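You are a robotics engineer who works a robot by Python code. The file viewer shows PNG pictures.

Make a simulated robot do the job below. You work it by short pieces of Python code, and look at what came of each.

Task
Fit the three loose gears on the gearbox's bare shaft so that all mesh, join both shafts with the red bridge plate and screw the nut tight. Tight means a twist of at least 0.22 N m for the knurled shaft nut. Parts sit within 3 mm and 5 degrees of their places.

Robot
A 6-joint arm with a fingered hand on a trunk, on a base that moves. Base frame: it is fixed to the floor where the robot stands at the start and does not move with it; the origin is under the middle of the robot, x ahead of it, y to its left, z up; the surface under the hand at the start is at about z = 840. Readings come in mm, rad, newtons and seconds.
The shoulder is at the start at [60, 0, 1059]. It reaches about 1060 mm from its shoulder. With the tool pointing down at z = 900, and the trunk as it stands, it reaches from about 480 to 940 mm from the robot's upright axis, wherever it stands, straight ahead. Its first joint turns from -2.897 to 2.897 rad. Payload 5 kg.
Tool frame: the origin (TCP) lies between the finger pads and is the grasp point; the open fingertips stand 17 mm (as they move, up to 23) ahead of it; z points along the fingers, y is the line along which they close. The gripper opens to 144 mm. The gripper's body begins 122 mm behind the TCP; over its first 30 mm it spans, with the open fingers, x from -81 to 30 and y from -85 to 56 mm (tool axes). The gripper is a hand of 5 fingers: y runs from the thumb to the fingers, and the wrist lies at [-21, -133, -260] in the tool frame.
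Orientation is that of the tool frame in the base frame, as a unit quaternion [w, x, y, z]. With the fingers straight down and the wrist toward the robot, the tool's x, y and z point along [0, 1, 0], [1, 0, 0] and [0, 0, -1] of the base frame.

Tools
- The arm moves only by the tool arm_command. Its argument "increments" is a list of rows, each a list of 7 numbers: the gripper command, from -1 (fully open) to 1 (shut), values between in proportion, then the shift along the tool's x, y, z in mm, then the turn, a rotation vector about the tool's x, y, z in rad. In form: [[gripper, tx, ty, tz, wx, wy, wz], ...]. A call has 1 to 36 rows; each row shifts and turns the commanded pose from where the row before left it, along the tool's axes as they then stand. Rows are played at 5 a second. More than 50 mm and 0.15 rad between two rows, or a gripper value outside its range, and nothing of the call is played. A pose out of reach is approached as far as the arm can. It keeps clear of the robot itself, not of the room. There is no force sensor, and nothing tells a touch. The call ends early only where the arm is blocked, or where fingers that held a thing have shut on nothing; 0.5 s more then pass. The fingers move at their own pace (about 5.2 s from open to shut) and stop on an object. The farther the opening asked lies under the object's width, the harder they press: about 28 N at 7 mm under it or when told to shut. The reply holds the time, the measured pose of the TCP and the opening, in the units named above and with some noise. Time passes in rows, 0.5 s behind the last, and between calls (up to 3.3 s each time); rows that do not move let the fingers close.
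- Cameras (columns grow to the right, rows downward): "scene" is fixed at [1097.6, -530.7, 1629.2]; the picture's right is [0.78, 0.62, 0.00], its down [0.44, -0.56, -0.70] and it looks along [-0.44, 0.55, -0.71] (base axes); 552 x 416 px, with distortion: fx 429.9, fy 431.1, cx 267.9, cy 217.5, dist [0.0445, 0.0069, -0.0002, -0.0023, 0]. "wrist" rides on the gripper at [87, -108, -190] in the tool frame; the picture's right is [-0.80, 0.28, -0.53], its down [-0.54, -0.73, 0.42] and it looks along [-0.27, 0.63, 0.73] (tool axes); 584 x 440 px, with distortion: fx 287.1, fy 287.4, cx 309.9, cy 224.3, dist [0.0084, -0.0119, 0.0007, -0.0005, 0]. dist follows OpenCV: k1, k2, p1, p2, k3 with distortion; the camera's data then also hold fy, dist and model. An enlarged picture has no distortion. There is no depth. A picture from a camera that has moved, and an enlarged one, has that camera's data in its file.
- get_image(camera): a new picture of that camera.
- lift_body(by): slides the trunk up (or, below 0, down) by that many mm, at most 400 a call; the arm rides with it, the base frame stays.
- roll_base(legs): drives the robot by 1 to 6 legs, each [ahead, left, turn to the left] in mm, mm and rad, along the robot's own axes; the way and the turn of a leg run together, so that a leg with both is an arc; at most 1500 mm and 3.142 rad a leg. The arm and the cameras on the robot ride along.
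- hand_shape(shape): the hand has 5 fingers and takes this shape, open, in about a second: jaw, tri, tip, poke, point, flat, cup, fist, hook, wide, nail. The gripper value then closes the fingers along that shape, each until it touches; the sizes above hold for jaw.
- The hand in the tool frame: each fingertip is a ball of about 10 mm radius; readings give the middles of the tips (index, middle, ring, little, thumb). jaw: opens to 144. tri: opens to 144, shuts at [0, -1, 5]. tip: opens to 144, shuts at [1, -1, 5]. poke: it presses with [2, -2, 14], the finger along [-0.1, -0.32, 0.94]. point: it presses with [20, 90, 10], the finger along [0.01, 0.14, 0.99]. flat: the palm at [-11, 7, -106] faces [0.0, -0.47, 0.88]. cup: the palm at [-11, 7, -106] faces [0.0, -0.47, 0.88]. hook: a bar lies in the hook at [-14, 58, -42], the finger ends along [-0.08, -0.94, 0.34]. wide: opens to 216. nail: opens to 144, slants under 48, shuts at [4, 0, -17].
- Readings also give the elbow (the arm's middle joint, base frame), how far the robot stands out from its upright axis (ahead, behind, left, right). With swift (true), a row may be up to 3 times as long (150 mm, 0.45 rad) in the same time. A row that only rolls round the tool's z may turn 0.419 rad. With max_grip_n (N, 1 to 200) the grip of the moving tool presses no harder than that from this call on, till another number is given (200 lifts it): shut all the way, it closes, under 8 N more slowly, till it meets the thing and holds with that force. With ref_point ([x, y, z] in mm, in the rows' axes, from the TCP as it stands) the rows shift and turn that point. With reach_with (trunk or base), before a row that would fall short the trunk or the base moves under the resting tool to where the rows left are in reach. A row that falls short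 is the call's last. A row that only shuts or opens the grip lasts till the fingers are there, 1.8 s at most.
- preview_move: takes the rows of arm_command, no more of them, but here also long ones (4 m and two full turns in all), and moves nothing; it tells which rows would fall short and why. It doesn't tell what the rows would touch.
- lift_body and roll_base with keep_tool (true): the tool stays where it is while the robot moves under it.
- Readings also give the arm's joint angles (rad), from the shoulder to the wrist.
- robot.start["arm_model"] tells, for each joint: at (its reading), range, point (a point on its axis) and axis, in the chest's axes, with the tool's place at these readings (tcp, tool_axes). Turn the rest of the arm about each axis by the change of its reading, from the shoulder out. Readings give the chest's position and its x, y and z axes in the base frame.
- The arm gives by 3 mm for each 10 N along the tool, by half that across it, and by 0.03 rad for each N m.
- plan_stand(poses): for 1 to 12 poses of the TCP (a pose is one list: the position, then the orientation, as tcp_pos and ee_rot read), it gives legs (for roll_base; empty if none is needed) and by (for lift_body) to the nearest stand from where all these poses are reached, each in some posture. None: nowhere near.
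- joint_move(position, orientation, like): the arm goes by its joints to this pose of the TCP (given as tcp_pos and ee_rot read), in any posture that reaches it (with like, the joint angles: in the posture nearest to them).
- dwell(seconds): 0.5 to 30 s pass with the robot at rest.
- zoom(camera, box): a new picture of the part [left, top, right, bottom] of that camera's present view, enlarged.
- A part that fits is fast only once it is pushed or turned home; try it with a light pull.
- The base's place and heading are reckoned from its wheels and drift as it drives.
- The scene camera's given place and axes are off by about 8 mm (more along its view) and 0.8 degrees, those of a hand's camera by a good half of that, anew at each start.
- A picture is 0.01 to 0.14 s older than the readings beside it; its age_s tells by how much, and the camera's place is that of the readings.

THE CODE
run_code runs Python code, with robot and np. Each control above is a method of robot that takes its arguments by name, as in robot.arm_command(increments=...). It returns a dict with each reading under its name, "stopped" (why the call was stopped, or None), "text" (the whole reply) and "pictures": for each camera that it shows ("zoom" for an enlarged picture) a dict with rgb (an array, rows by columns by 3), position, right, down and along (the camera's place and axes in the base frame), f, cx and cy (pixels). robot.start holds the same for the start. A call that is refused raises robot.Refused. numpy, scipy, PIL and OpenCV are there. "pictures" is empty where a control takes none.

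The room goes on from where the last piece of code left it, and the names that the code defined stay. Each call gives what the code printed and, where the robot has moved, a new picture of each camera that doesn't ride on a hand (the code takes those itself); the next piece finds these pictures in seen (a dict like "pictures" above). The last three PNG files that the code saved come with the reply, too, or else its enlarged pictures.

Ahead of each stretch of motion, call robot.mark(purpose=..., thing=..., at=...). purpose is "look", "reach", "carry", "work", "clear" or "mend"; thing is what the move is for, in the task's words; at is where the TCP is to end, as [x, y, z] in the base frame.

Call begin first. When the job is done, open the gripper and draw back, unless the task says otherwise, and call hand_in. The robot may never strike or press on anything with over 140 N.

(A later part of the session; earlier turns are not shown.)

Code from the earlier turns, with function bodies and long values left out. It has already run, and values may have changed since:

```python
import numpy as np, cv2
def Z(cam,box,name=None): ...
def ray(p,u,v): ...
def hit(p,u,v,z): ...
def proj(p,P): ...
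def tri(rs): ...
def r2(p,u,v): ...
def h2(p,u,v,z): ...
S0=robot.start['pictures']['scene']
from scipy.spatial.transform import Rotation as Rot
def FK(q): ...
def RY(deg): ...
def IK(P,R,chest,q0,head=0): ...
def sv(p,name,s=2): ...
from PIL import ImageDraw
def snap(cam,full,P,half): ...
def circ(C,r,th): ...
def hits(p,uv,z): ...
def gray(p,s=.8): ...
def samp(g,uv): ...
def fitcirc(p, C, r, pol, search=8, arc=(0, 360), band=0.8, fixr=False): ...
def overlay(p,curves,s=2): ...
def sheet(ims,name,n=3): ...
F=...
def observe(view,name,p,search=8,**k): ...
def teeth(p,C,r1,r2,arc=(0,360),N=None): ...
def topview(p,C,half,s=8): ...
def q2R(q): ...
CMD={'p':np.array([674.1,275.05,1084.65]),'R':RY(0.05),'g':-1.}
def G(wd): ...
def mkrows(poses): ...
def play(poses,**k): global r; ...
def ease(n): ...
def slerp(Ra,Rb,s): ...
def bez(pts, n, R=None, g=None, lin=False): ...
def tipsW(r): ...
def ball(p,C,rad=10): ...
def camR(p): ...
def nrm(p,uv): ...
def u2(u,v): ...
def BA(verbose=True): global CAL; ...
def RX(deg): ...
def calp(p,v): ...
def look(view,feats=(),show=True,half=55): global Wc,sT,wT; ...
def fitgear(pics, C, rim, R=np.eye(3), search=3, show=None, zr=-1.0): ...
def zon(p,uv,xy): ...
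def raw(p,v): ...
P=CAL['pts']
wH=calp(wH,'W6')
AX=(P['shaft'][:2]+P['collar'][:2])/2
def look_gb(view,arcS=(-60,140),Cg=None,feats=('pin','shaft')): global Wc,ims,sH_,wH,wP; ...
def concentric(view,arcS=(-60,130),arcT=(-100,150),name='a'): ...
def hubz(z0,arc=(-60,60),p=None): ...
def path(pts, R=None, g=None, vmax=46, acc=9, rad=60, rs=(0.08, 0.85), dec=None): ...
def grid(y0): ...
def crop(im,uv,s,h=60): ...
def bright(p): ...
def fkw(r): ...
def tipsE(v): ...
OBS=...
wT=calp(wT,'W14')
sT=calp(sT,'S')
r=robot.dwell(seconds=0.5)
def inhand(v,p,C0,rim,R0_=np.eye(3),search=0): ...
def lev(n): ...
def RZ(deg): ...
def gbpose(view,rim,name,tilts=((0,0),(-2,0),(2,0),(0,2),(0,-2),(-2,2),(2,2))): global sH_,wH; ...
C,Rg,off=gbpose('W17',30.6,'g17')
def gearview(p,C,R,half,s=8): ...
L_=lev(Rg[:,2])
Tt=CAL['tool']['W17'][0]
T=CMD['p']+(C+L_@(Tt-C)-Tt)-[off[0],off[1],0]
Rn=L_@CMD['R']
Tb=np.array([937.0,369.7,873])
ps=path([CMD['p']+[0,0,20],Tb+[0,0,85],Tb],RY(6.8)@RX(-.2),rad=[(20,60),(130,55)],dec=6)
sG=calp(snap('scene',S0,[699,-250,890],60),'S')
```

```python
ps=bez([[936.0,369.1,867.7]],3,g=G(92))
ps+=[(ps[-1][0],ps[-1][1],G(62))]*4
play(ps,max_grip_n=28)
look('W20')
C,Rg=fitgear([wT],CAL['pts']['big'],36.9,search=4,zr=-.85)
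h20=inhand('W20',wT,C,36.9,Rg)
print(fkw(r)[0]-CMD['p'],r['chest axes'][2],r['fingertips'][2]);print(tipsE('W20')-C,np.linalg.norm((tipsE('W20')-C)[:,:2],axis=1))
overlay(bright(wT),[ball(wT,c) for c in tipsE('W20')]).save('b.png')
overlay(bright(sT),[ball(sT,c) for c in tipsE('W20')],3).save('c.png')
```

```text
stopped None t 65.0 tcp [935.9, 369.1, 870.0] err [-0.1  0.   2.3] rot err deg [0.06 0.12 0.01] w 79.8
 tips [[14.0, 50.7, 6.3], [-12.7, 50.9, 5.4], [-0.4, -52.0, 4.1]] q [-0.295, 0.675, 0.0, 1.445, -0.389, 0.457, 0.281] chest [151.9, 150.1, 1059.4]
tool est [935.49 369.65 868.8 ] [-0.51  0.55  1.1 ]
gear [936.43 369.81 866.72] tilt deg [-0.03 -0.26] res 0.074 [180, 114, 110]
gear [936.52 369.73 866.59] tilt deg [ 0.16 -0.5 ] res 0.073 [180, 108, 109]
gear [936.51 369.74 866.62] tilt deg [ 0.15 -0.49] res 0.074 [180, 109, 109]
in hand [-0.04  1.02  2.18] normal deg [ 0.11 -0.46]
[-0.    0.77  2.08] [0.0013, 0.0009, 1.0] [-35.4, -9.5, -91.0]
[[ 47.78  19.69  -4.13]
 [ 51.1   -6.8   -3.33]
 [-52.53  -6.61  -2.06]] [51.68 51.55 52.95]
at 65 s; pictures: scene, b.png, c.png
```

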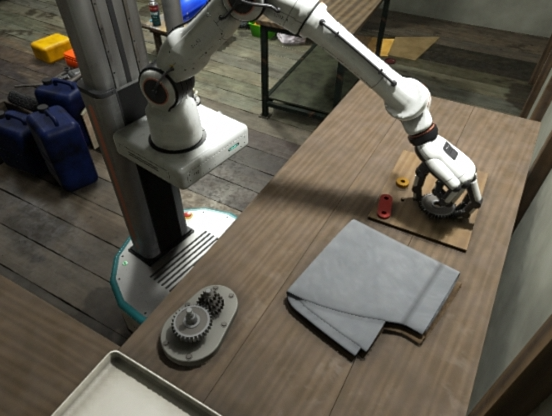

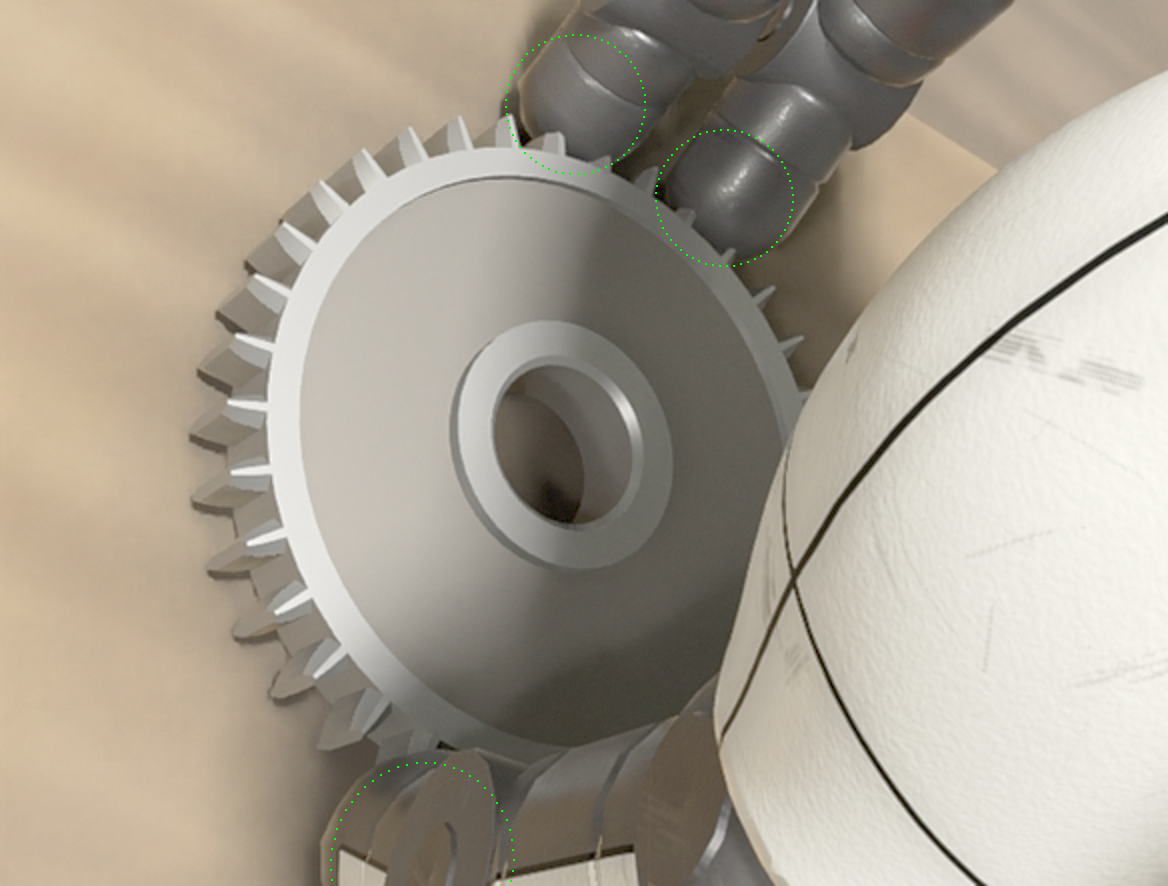

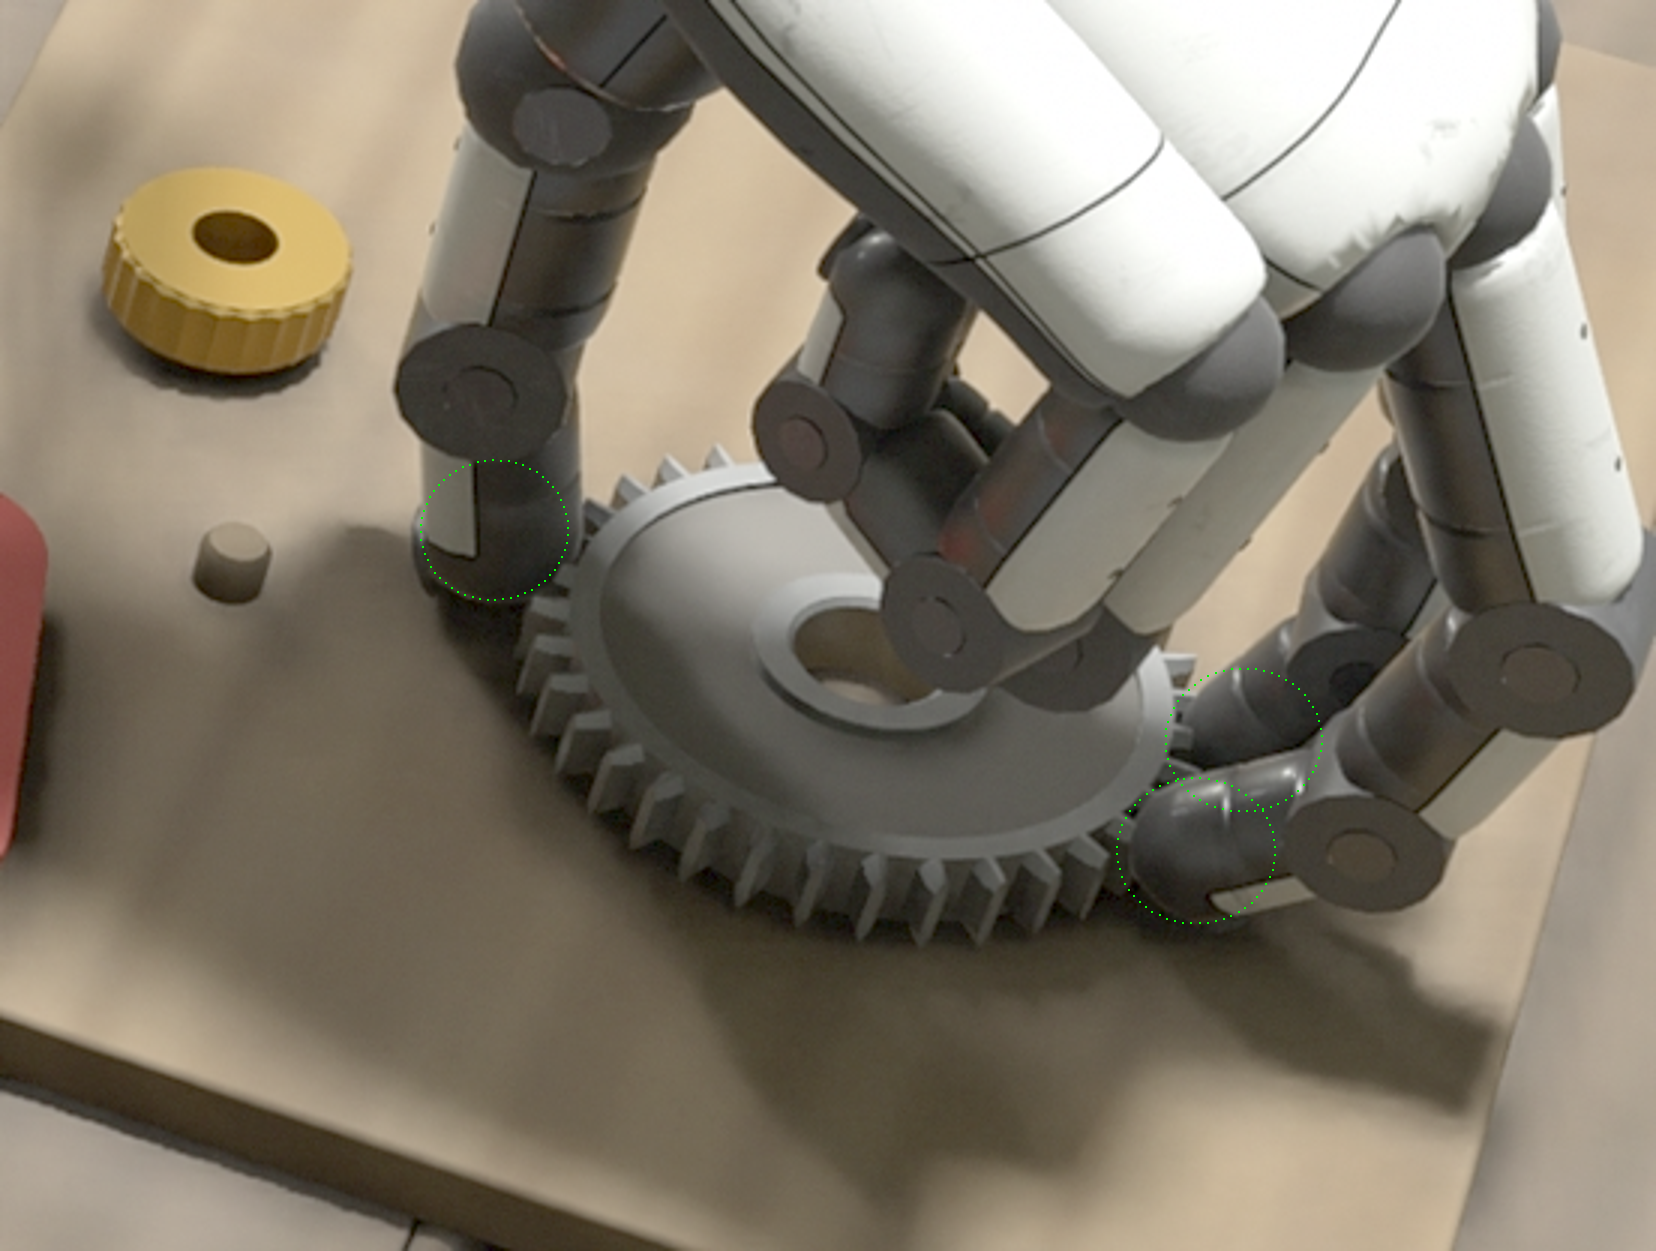

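```python
robot.mark(purpose='carry',thing='large gear onto the bare shaft',at=[698,-270,910])
p0=CMD['p'].copy()
play([(p0+[0,0,z],CMD['R'],CMD['g']) for z in (.7,1.6,2.8,4.5,7,10.5,15)])
look('W21');T_,R_=CAL['tool']['W21']
h21=inhand('W21',wT,T_+R_@h20[0],36.9,search=4)
C,Rg=fitgear([wT,sT],T_+R_@h21[0],36.9,search=0,show='bc',zr=-.85)
print(fkw(r)[0]-CMD['p'],r['chest axes'][2])
```

```text
stopped None t 66.9 tcp [937.1, 368.7, 880.1] err [ 1.1 -0.4 -2.6] rot err deg [ 0.06  0.12 -0.07] w 63.9
 tips [[12.8, 41.4, 5.0], [-12.4, 45.8, 5.6], [-0.3, -42.4, 3.2]] q [-0.293, 0.66, 0.0, 1.438, -0.384, 0.482, 0.264] chest [152.5, 150.2, 1059.3]
tool est [936.13 369.06 880.83] [ 0.13 -0.04 -1.87]
gear [933.42 368.68 879.48] tilt deg [0.02 1.49] res 0.143 [11, 29, 56]
gear [933.41 368.69 879.5 ] tilt deg [-0.02  1.56] res 0.143 [10, 26, 51]
in hand [-0.06 -2.74  1.33] normal deg [0.07 1.6 ]
gear [933.33 368.64 879.27] tilt deg [0.91 0.88] res 0.152 [9, 29, 52, 5, 4, 19]
[ 1.1  -0.71 -1.57] [0.0019, 0.0011, 1.0]
at 67 s; pictures: scene, b.png, c.png
```

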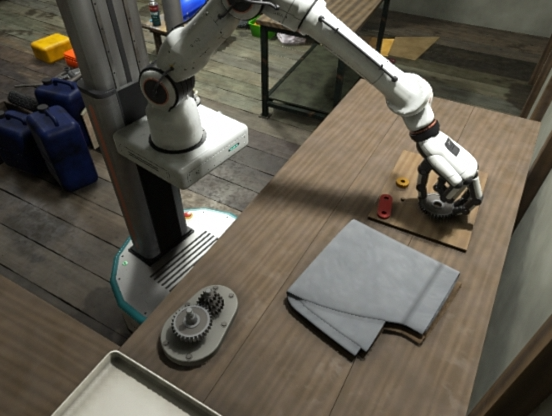

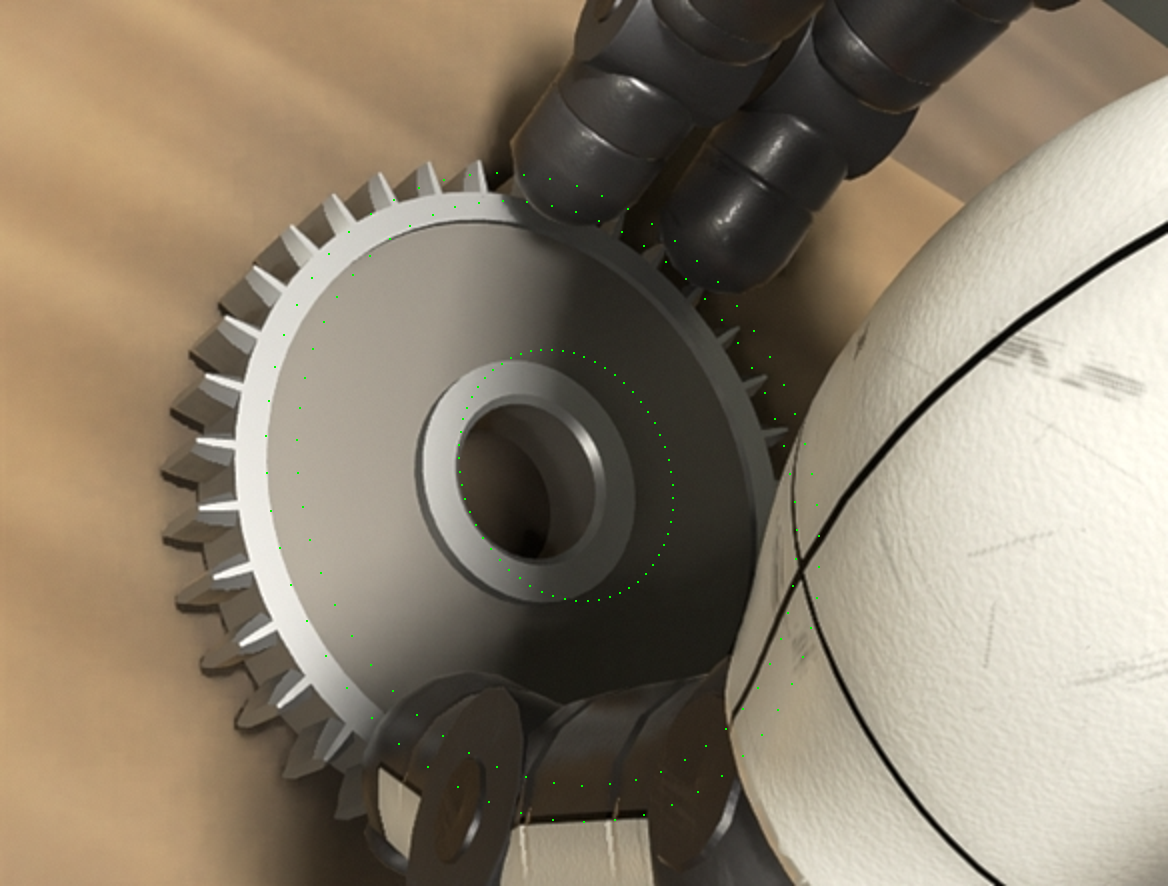

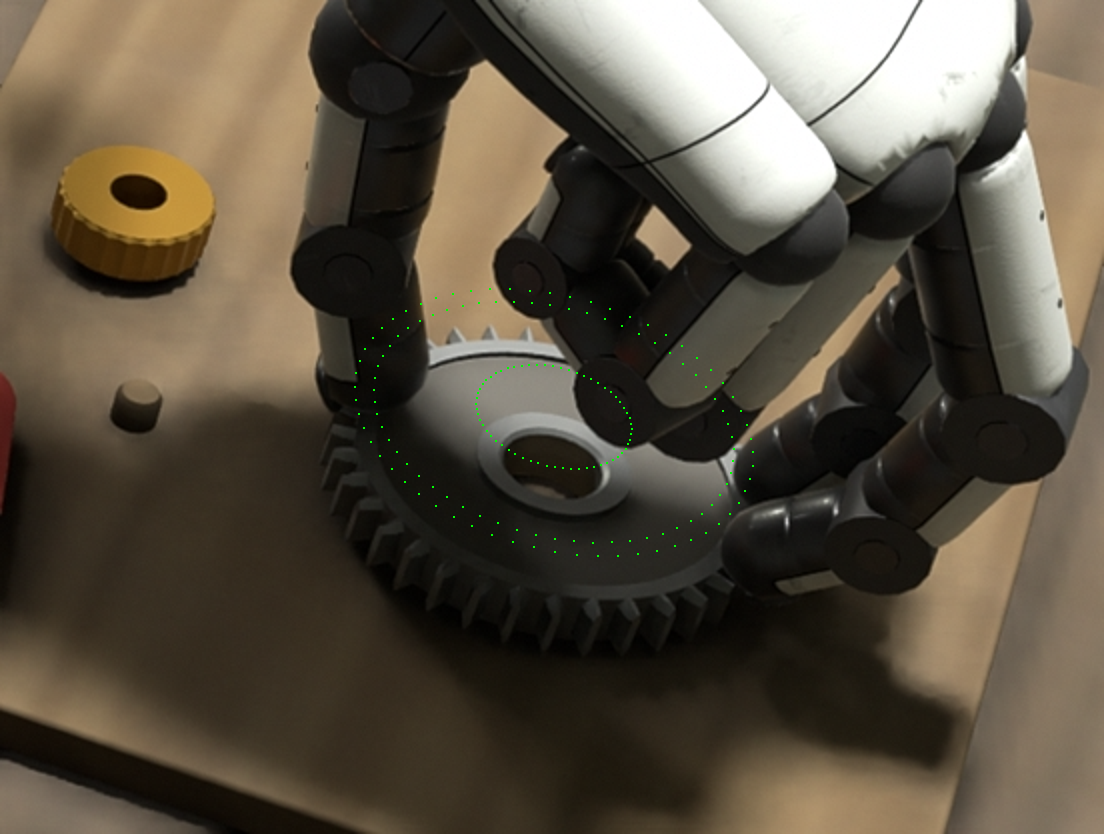

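```python
Ci=tri([r2(wT,528,481),r2(sT,554,463)]);print(Ci)
C,Rg=Ci[0],np.eye(3)
for i in range(3): C,Rg=fitgear([wT,sT],C,36.9,Rg,0,zr=-.85)
t_=(tipsE('W21')-C)@Rg;print(t_,np.linalg.norm(t_[:,:2],axis=1),np.degrees(np.arctan2(t_[:,1],t_[:,0])))
print(teeth(wT,C-[0,0,.85],42,44.5,N=35))
sN=calp(snap('scene',S0,C,10),'S')
def vb(p): q=dict(p);q['rgb']=(255*np.clip(p['rgb']/110.,0,1)**.6).astype(np.uint8);return q
im=overlay(vb(sN),[],6)
sheet([crop(im,proj(sN,tipsE('W21')[2]-[0,0,8])[0],6),crop(im,proj(sN,tipsE('W21')[1]-[0,0,3])[0],6)],'a')
sv(vb(snap('wrist',Wc,tipsE('W21')[:2].mean(0)-[0,0,5],20)),'b');sv(vb(snap('wrist',Wc,tipsE('W21')[2]-[0,0,8],15)),'c')
```

```text
(array([936.22, 368.88, 867.16]), [np.float64(0.4670085949722811), np.float64(0.4670085949725404)])
gear [936.39 368.67 867.55] tilt deg [-0.97  0.33] res 0.112 [179, 90, 112, 81, 77, 61]
gear [936.39 368.67 867.55] tilt deg [-0.97  0.33] res 0.113 [179, 90, 112, 81, 78, 61]
gear [936.39 368.67 867.55] tilt deg [-0.97  0.33] res 0.112 [179, 90, 112, 81, 77, 61]
[[ 39.3   17.83   8.9 ]
 [ 46.63  -6.66   7.83]
 [-42.39  -5.04   9.72]] [43.16 47.11 42.69] [  24.4    -8.13 -173.22]
(35, np.float64(7.027332771176727), np.float64(0.743360489853768))
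at 67 s; pictures: a.png, b.png, c.png
```

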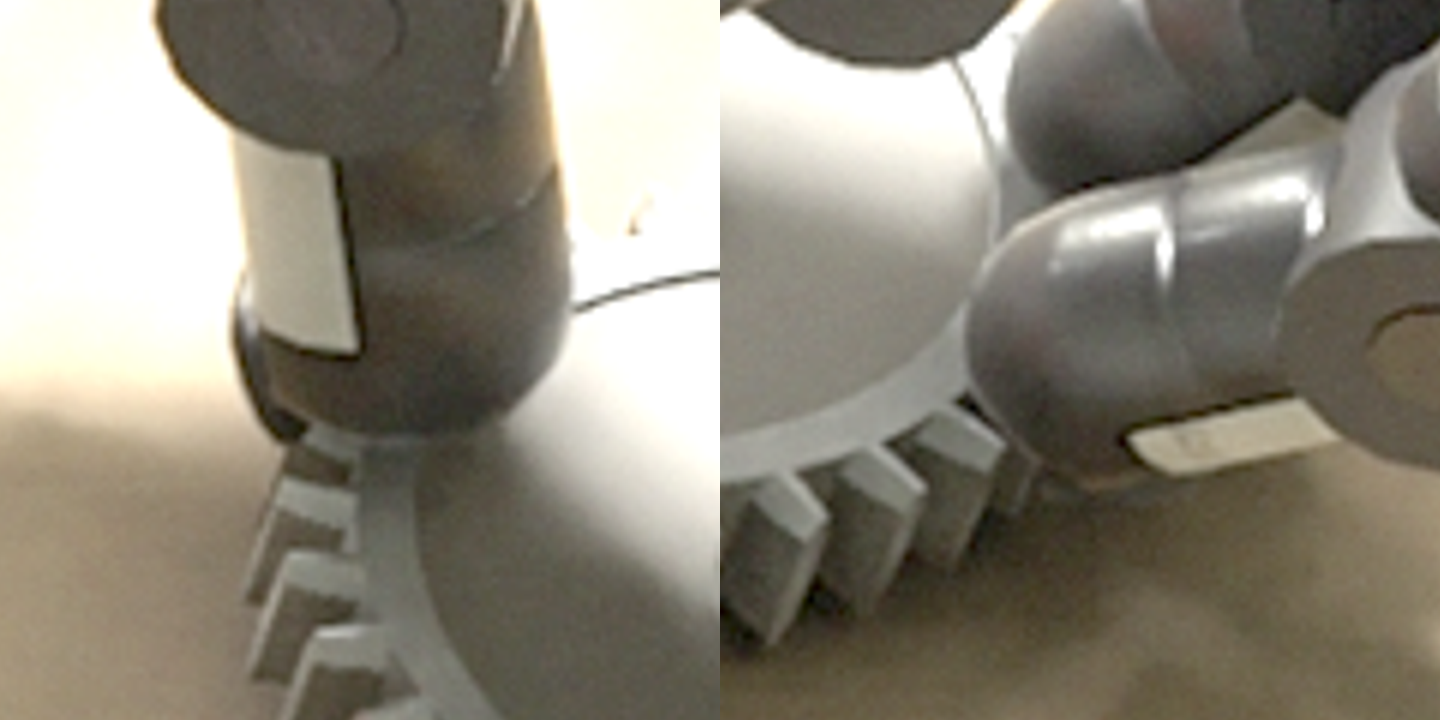

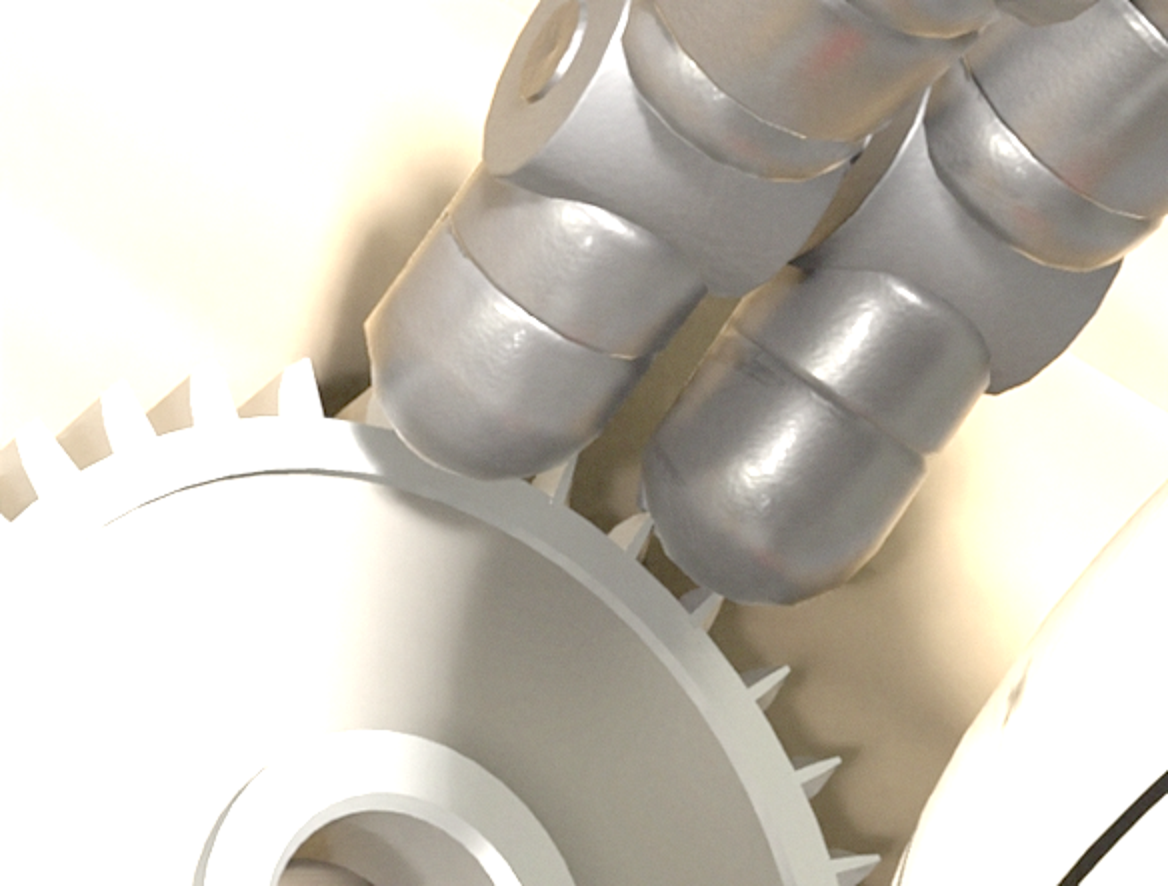

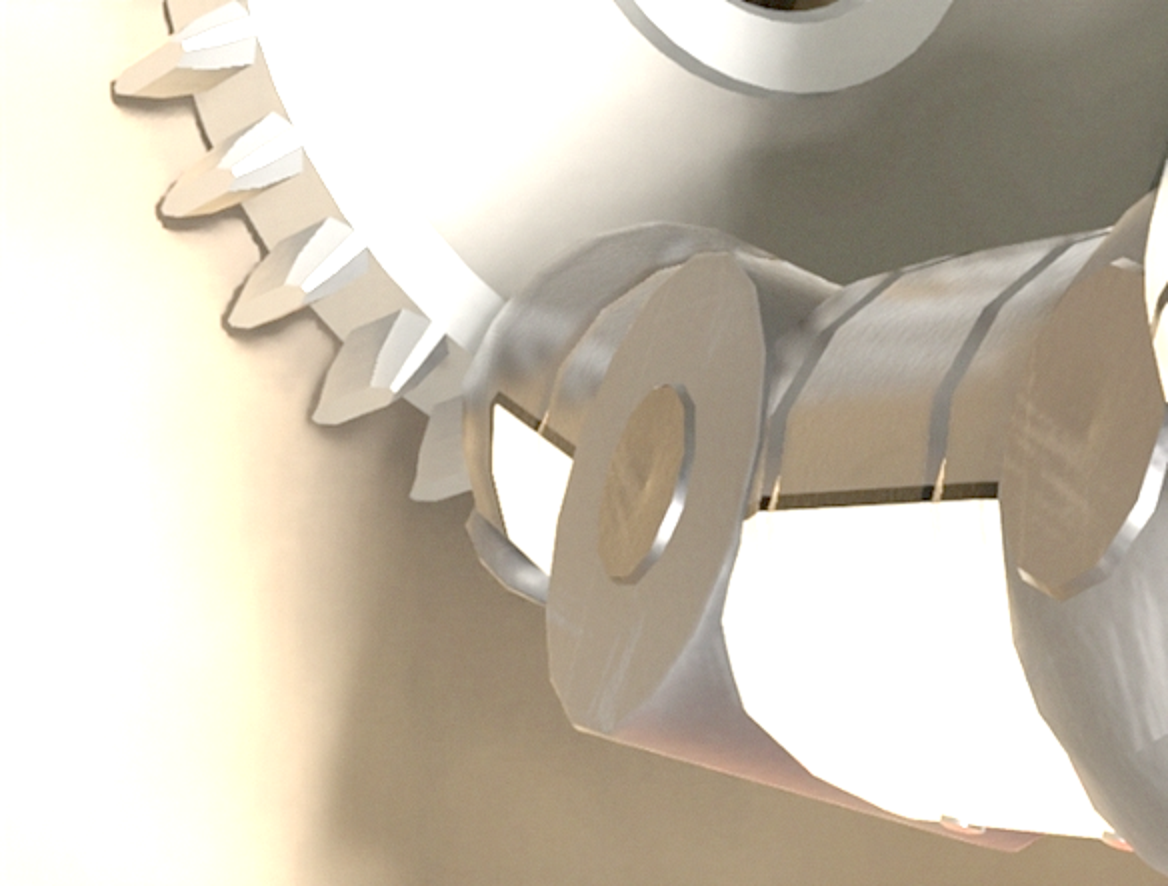

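```python
robot.mark(purpose='mend',thing='large gear',at=list(CMD['p']-[0,0,3]))
p0=CMD['p'].copy()
play([(p0-[0,0,1.5],CMD['R'],CMD['g']),(p0-[0,0,3],CMD['R'],CMD['g'])]+[(p0-[0,0,3],CMD['R'],G(44))]*2)
look('W22')
C,Rg=fitgear([wT],C,36.9,search=4,zr=-.85)
for i in range(2): C,Rg=fitgear([wT,sT],C,36.9,Rg,0,zr=-.85)
h22=inhand('W22',wT,C,36.9,Rg)
t_=(tipsE('W22')-C)@Rg;print(t_,np.linalg.norm(t_[:,:2],axis=1),np.degrees(np.arctan2(t_[:,1],t_[:,0])))
print(fkw(r)[0]-CMD['p'],r['chest axes'][2],r['fingertips'][2])
sN=calp(snap('scene',S0,C,10),'S');im=overlay(vb(sN),[],6)
sheet([crop(im,proj(sN,tipsE('W22')[2]-[0,0,8])[0],6),crop(im,proj(sN,tipsE('W22')[1]-[0,0,3])[0],6)],'a');sv(bright(wT),'b')
```

```text
stopped None t 68.0 tcp [936.8, 369.3, 881.0] err [0.8 0.2 1.3] rot err deg [ 0.23 -0.03 -0.15] w 63.1
 tips [[12.3, 41.4, 4.8], [-12.4, 45.8, 5.6], [-0.4, -42.7, 3.7]] q [-0.293, 0.658, 0.0, 1.442, -0.386, 0.475, 0.271] chest [152.1, 150.1, 1059.5]
tool est [936.45 369.23 880.37] [0.45 0.13 0.67]
gear [935.78 369.16 866.86] tilt deg [ 0.03 -0.02] res 0.067 [180, 89, 123]
gear [935.89 369.2  866.91] tilt deg [-0.34  0.53] res 0.108 [180, 87, 126, 68, 47, 71]
gear [935.89 369.2  866.91] tilt deg [-0.36  0.54] res 0.108 [180, 88, 124, 68, 46, 71]
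gear [935.9  369.08 866.69] tilt deg [ 0.07 -0.23] res 0.067 [180, 89, 117]
gear [935.9  369.08 866.69] tilt deg [ 0.07 -0.23] res 0.067 [180, 89, 117]
in hand [-0.14 -0.61 13.68] normal deg [ 0.2  -0.02]
[[ 40.2   16.96   9.36]
 [ 47.42  -7.06   8.38]
 [-41.89  -5.32   9.18]] [43.63 47.94 42.23] [  22.88   -8.47 -172.76]
[ 1.04 -0.68  2.38] [0.0014, 0.001, 1.0] [-35.8, -6.3, -92.8]
at 68 s; pictures: scene, a.png, b.png
```

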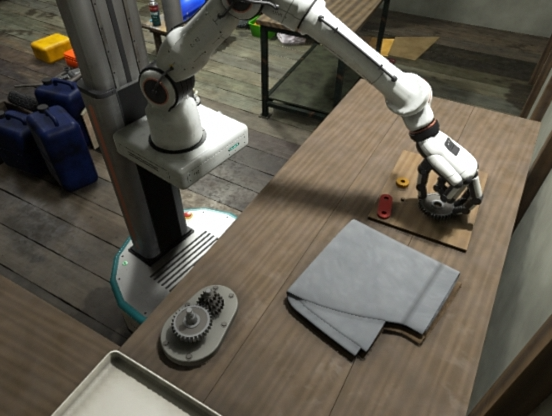

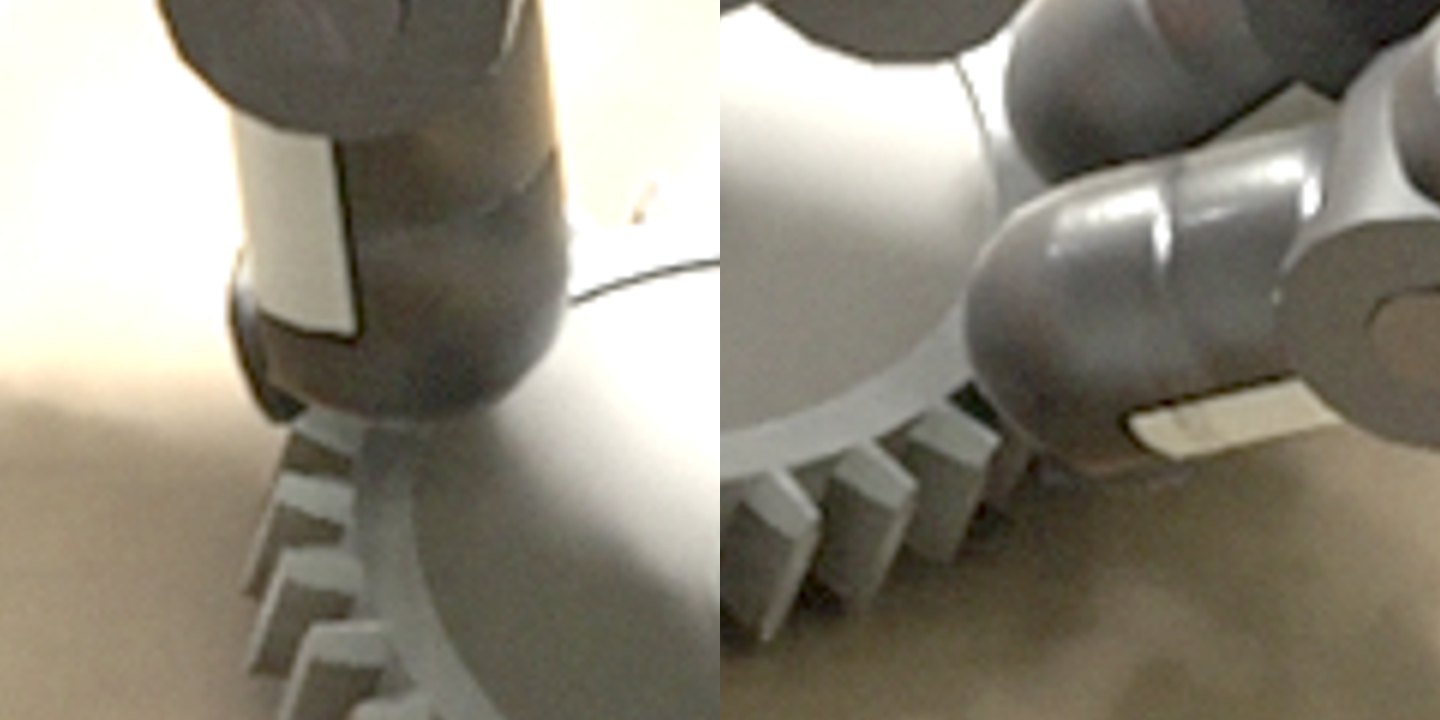

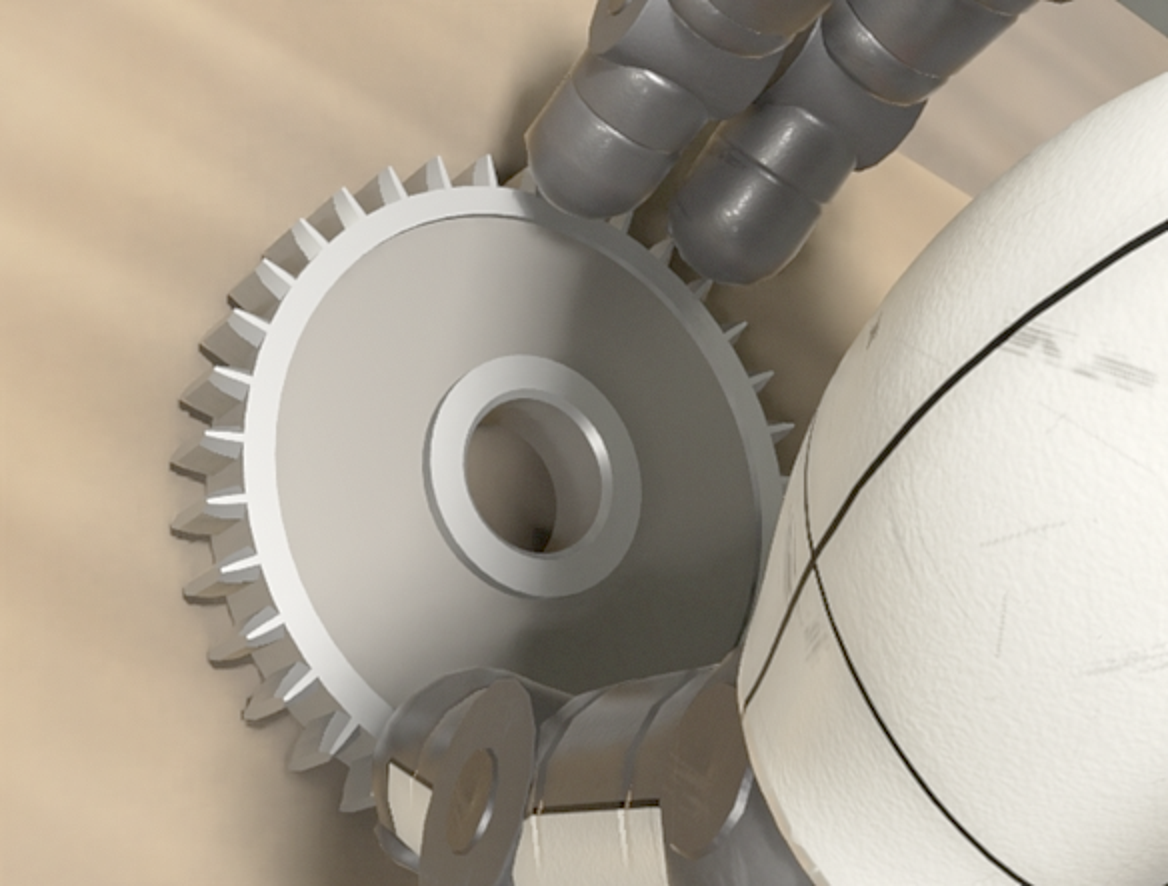

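```python
robot.mark(purpose='carry',thing='large gear onto the bare shaft',at=[699.5,-270,921])
p0=CMD['p'].copy()
play([(p0+[0,0,z],CMD['R'],CMD['g']) for z in (1,3,6,10,14,16)])
look('W23');T_,R_=CAL['tool']['W23']
h23=inhand('W23',wT,T_+R_@h22[0],36.9,search=3)
C,Rg=fitgear([wT,sT],T_+R_@h23[0],36.9,search=0,show='bc',zr=-.85)
print(fkw(r)[0]-CMD['p'],r['chest axes'][2])
sN=calp(snap('scene',S0,C,10),'S');im=overlay(vb(sN),[],6)
sheet([crop(im,proj(sN,tipsE('W23')[2]-[0,0,8])[0],6),crop(im,proj(sN,tipsE('W23')[1]-[0,0,3])[0],6)],'a')
```

```text
stopped None t 69.5 tcp [935.6, 368.5, 897.5] err [-0.4 -0.6  1.8] rot err deg [ 0.06  0.12 -0.07] w 63.1
 tips [[12.3, 41.4, 4.8], [-12.4, 45.8, 5.6], [-0.4, -42.7, 3.7]] q [-0.293, 0.641, 0.0, 1.428, -0.377, 0.513, 0.237] chest [152.4, 150.2, 1059.4]
tool est [935.74 368.76 896.35] [-0.26 -0.34  0.65]
gear [935.13 368.63 882.8 ] tilt deg [-0.43  0.09] res 0.072 [180, 94, 118]
gear [935.13 368.63 882.8 ] tilt deg [-0.43  0.09] res 0.072 [180, 94, 118]
in hand [-0.12 -0.63 13.55] normal deg [0.65 0.16]
gear [935.32 368.51 882.37] tilt deg [-0.8   0.06] res 0.092 [180, 92, 122, 35, 11, 25]
[ 1.33 -0.7   1.38] [0.0018, 0.001, 1.0]
at 70 s; pictures: scene, b.png, c.png, a.png
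```

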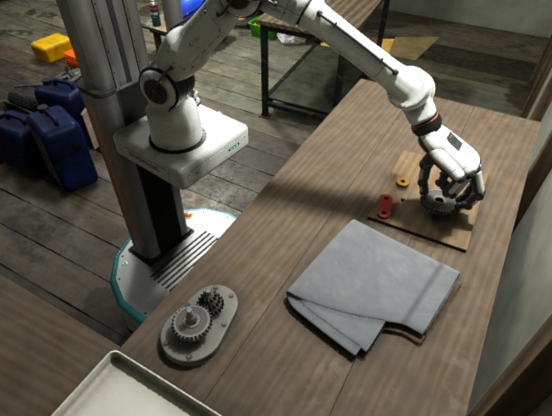

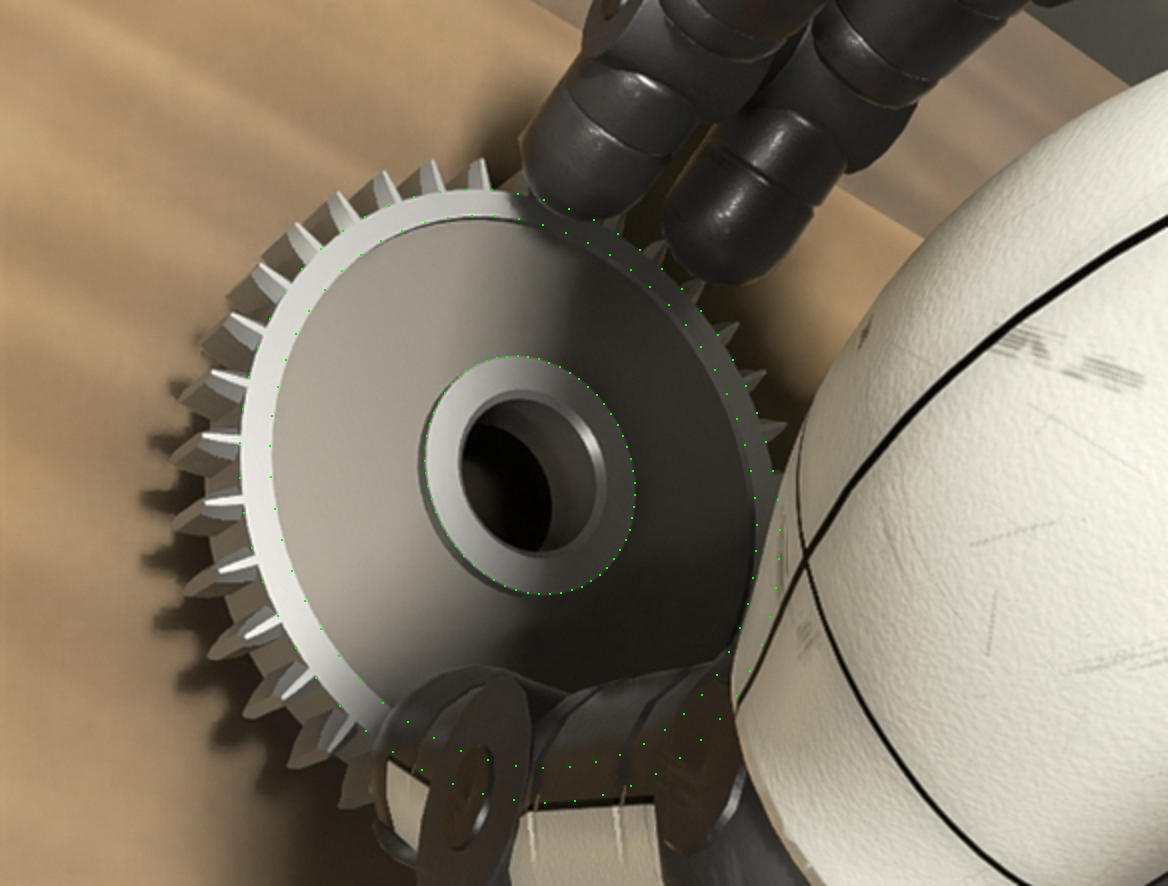

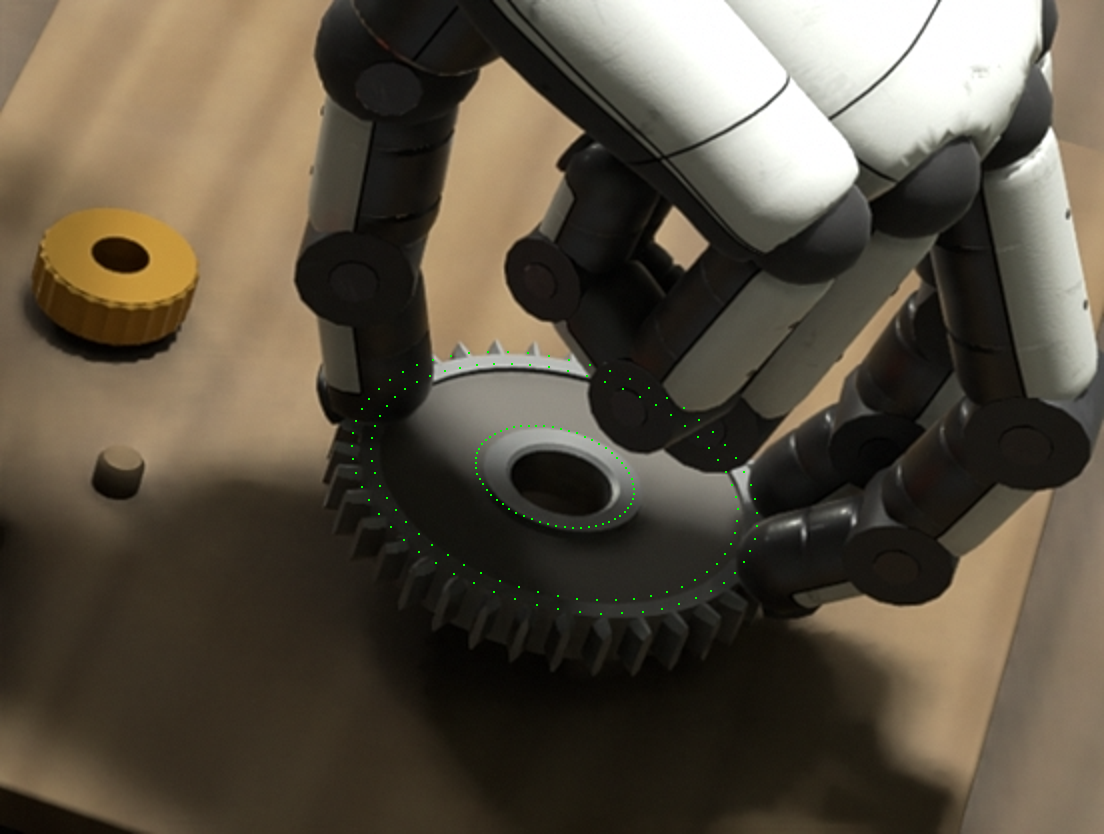

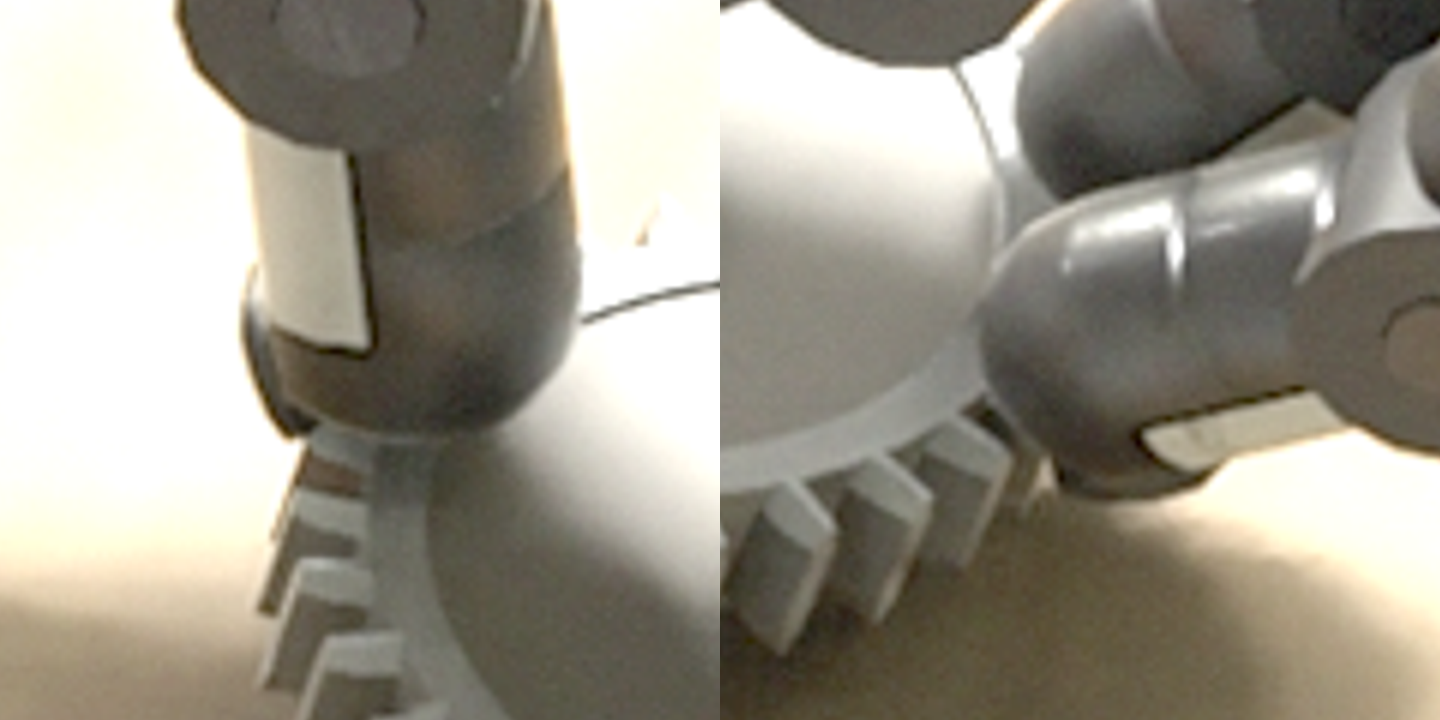

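```python
ARM=np.array([1.4,.1,.8])
Rt=RZ(-6.5)@Rot.from_rotvec(np.radians([.45,-.2,0])).as_matrix()@CMD['R']
T=np.r_[AX,929.8]-Rt@[-.2,-.5,13.8]-ARM
ps=path([CMD['p']+[0,0,40],T+[0,0,52],T],Rt,vmax=36,acc=4,dec=3.5,rad=[(40,80),(70,26)])
print(len(ps),robot.preview_move(increments=mkrows(ps))['text'])
play(ps)
look_gb('W24')
C,Rg,off=gbpose('W24',36.85,'g24')
gearview(wH,C,Rg,48,7).save('a.png')
```

```text
31 every row is in reach
fingertips at the last pose, as now bent (base frame): [[744.0, -257.0, 939.0], [748.0, -281.0, 937.0], [695.0, -307.0, 1036.0], [693.0, -324.0, 1043.0], [659.0, -270.0, 939.0]]
stopped stopped in row 13: the held thing left the tool; the commanded pose is now the measured one t 72.5 tcp [847.6, 129.6, 958.4] err [147.77 399.66  15.6 ] rot err deg [-0.36  0.19  4.64] w 42.2
 tips [[12.0, 32.3, 5.3], [-12.5, 32.3, 5.1], [-0.5, -30.5, 3.7]] q [0.108, 0.271, 0.0, 1.824, 0.171, 0.485, -0.545] chest [151.4, 149.6, 1059.5]
numpy/_core/fromnumeric.py:3860: RuntimeWarning: Mean of empty slice.
  return _methods._mean(a, axis=axis, dtype=dtype,
numpy/_core/_methods.py:144: RuntimeWarning: invalid value encountered in scalar divide
  ret = ret.dtype.type(ret / rcount)
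W24 pin [ 690.79 -212.04  920.86] 4.5 nan
W24 shaft [ 698.19 -273.03  929.81] 4.93 nan
gear [ 700.88 -266.83  930.67] tilt deg [0. 0.] res nan [0, 0, 0]
gear [ 700.88 -266.83  930.67] tilt deg [0. 0.] res nan [0, 0, 0]
gear [ 700.88 -266.83  930.67] tilt deg [0. 0.] res nan [0, 0, 0]
gear [ 700.88 -266.83  930.67] tilt deg [0. 0.] res nan [0, 0, 0]
gear [ 700.88 -266.83  930.67] tilt deg [0. 0.] res nan [0, 0, 0, 0, 0, 0]
gear [ 700.88 -266.83  930.67] tilt deg [0. 0.] res nan [0, 0, 0]
offset [ 0.8  2.8 -0. ] tool-cmd [ 93.43 251.34   9.13]
at 72 s; pictures: scene, b.png, c.png, a.png
```

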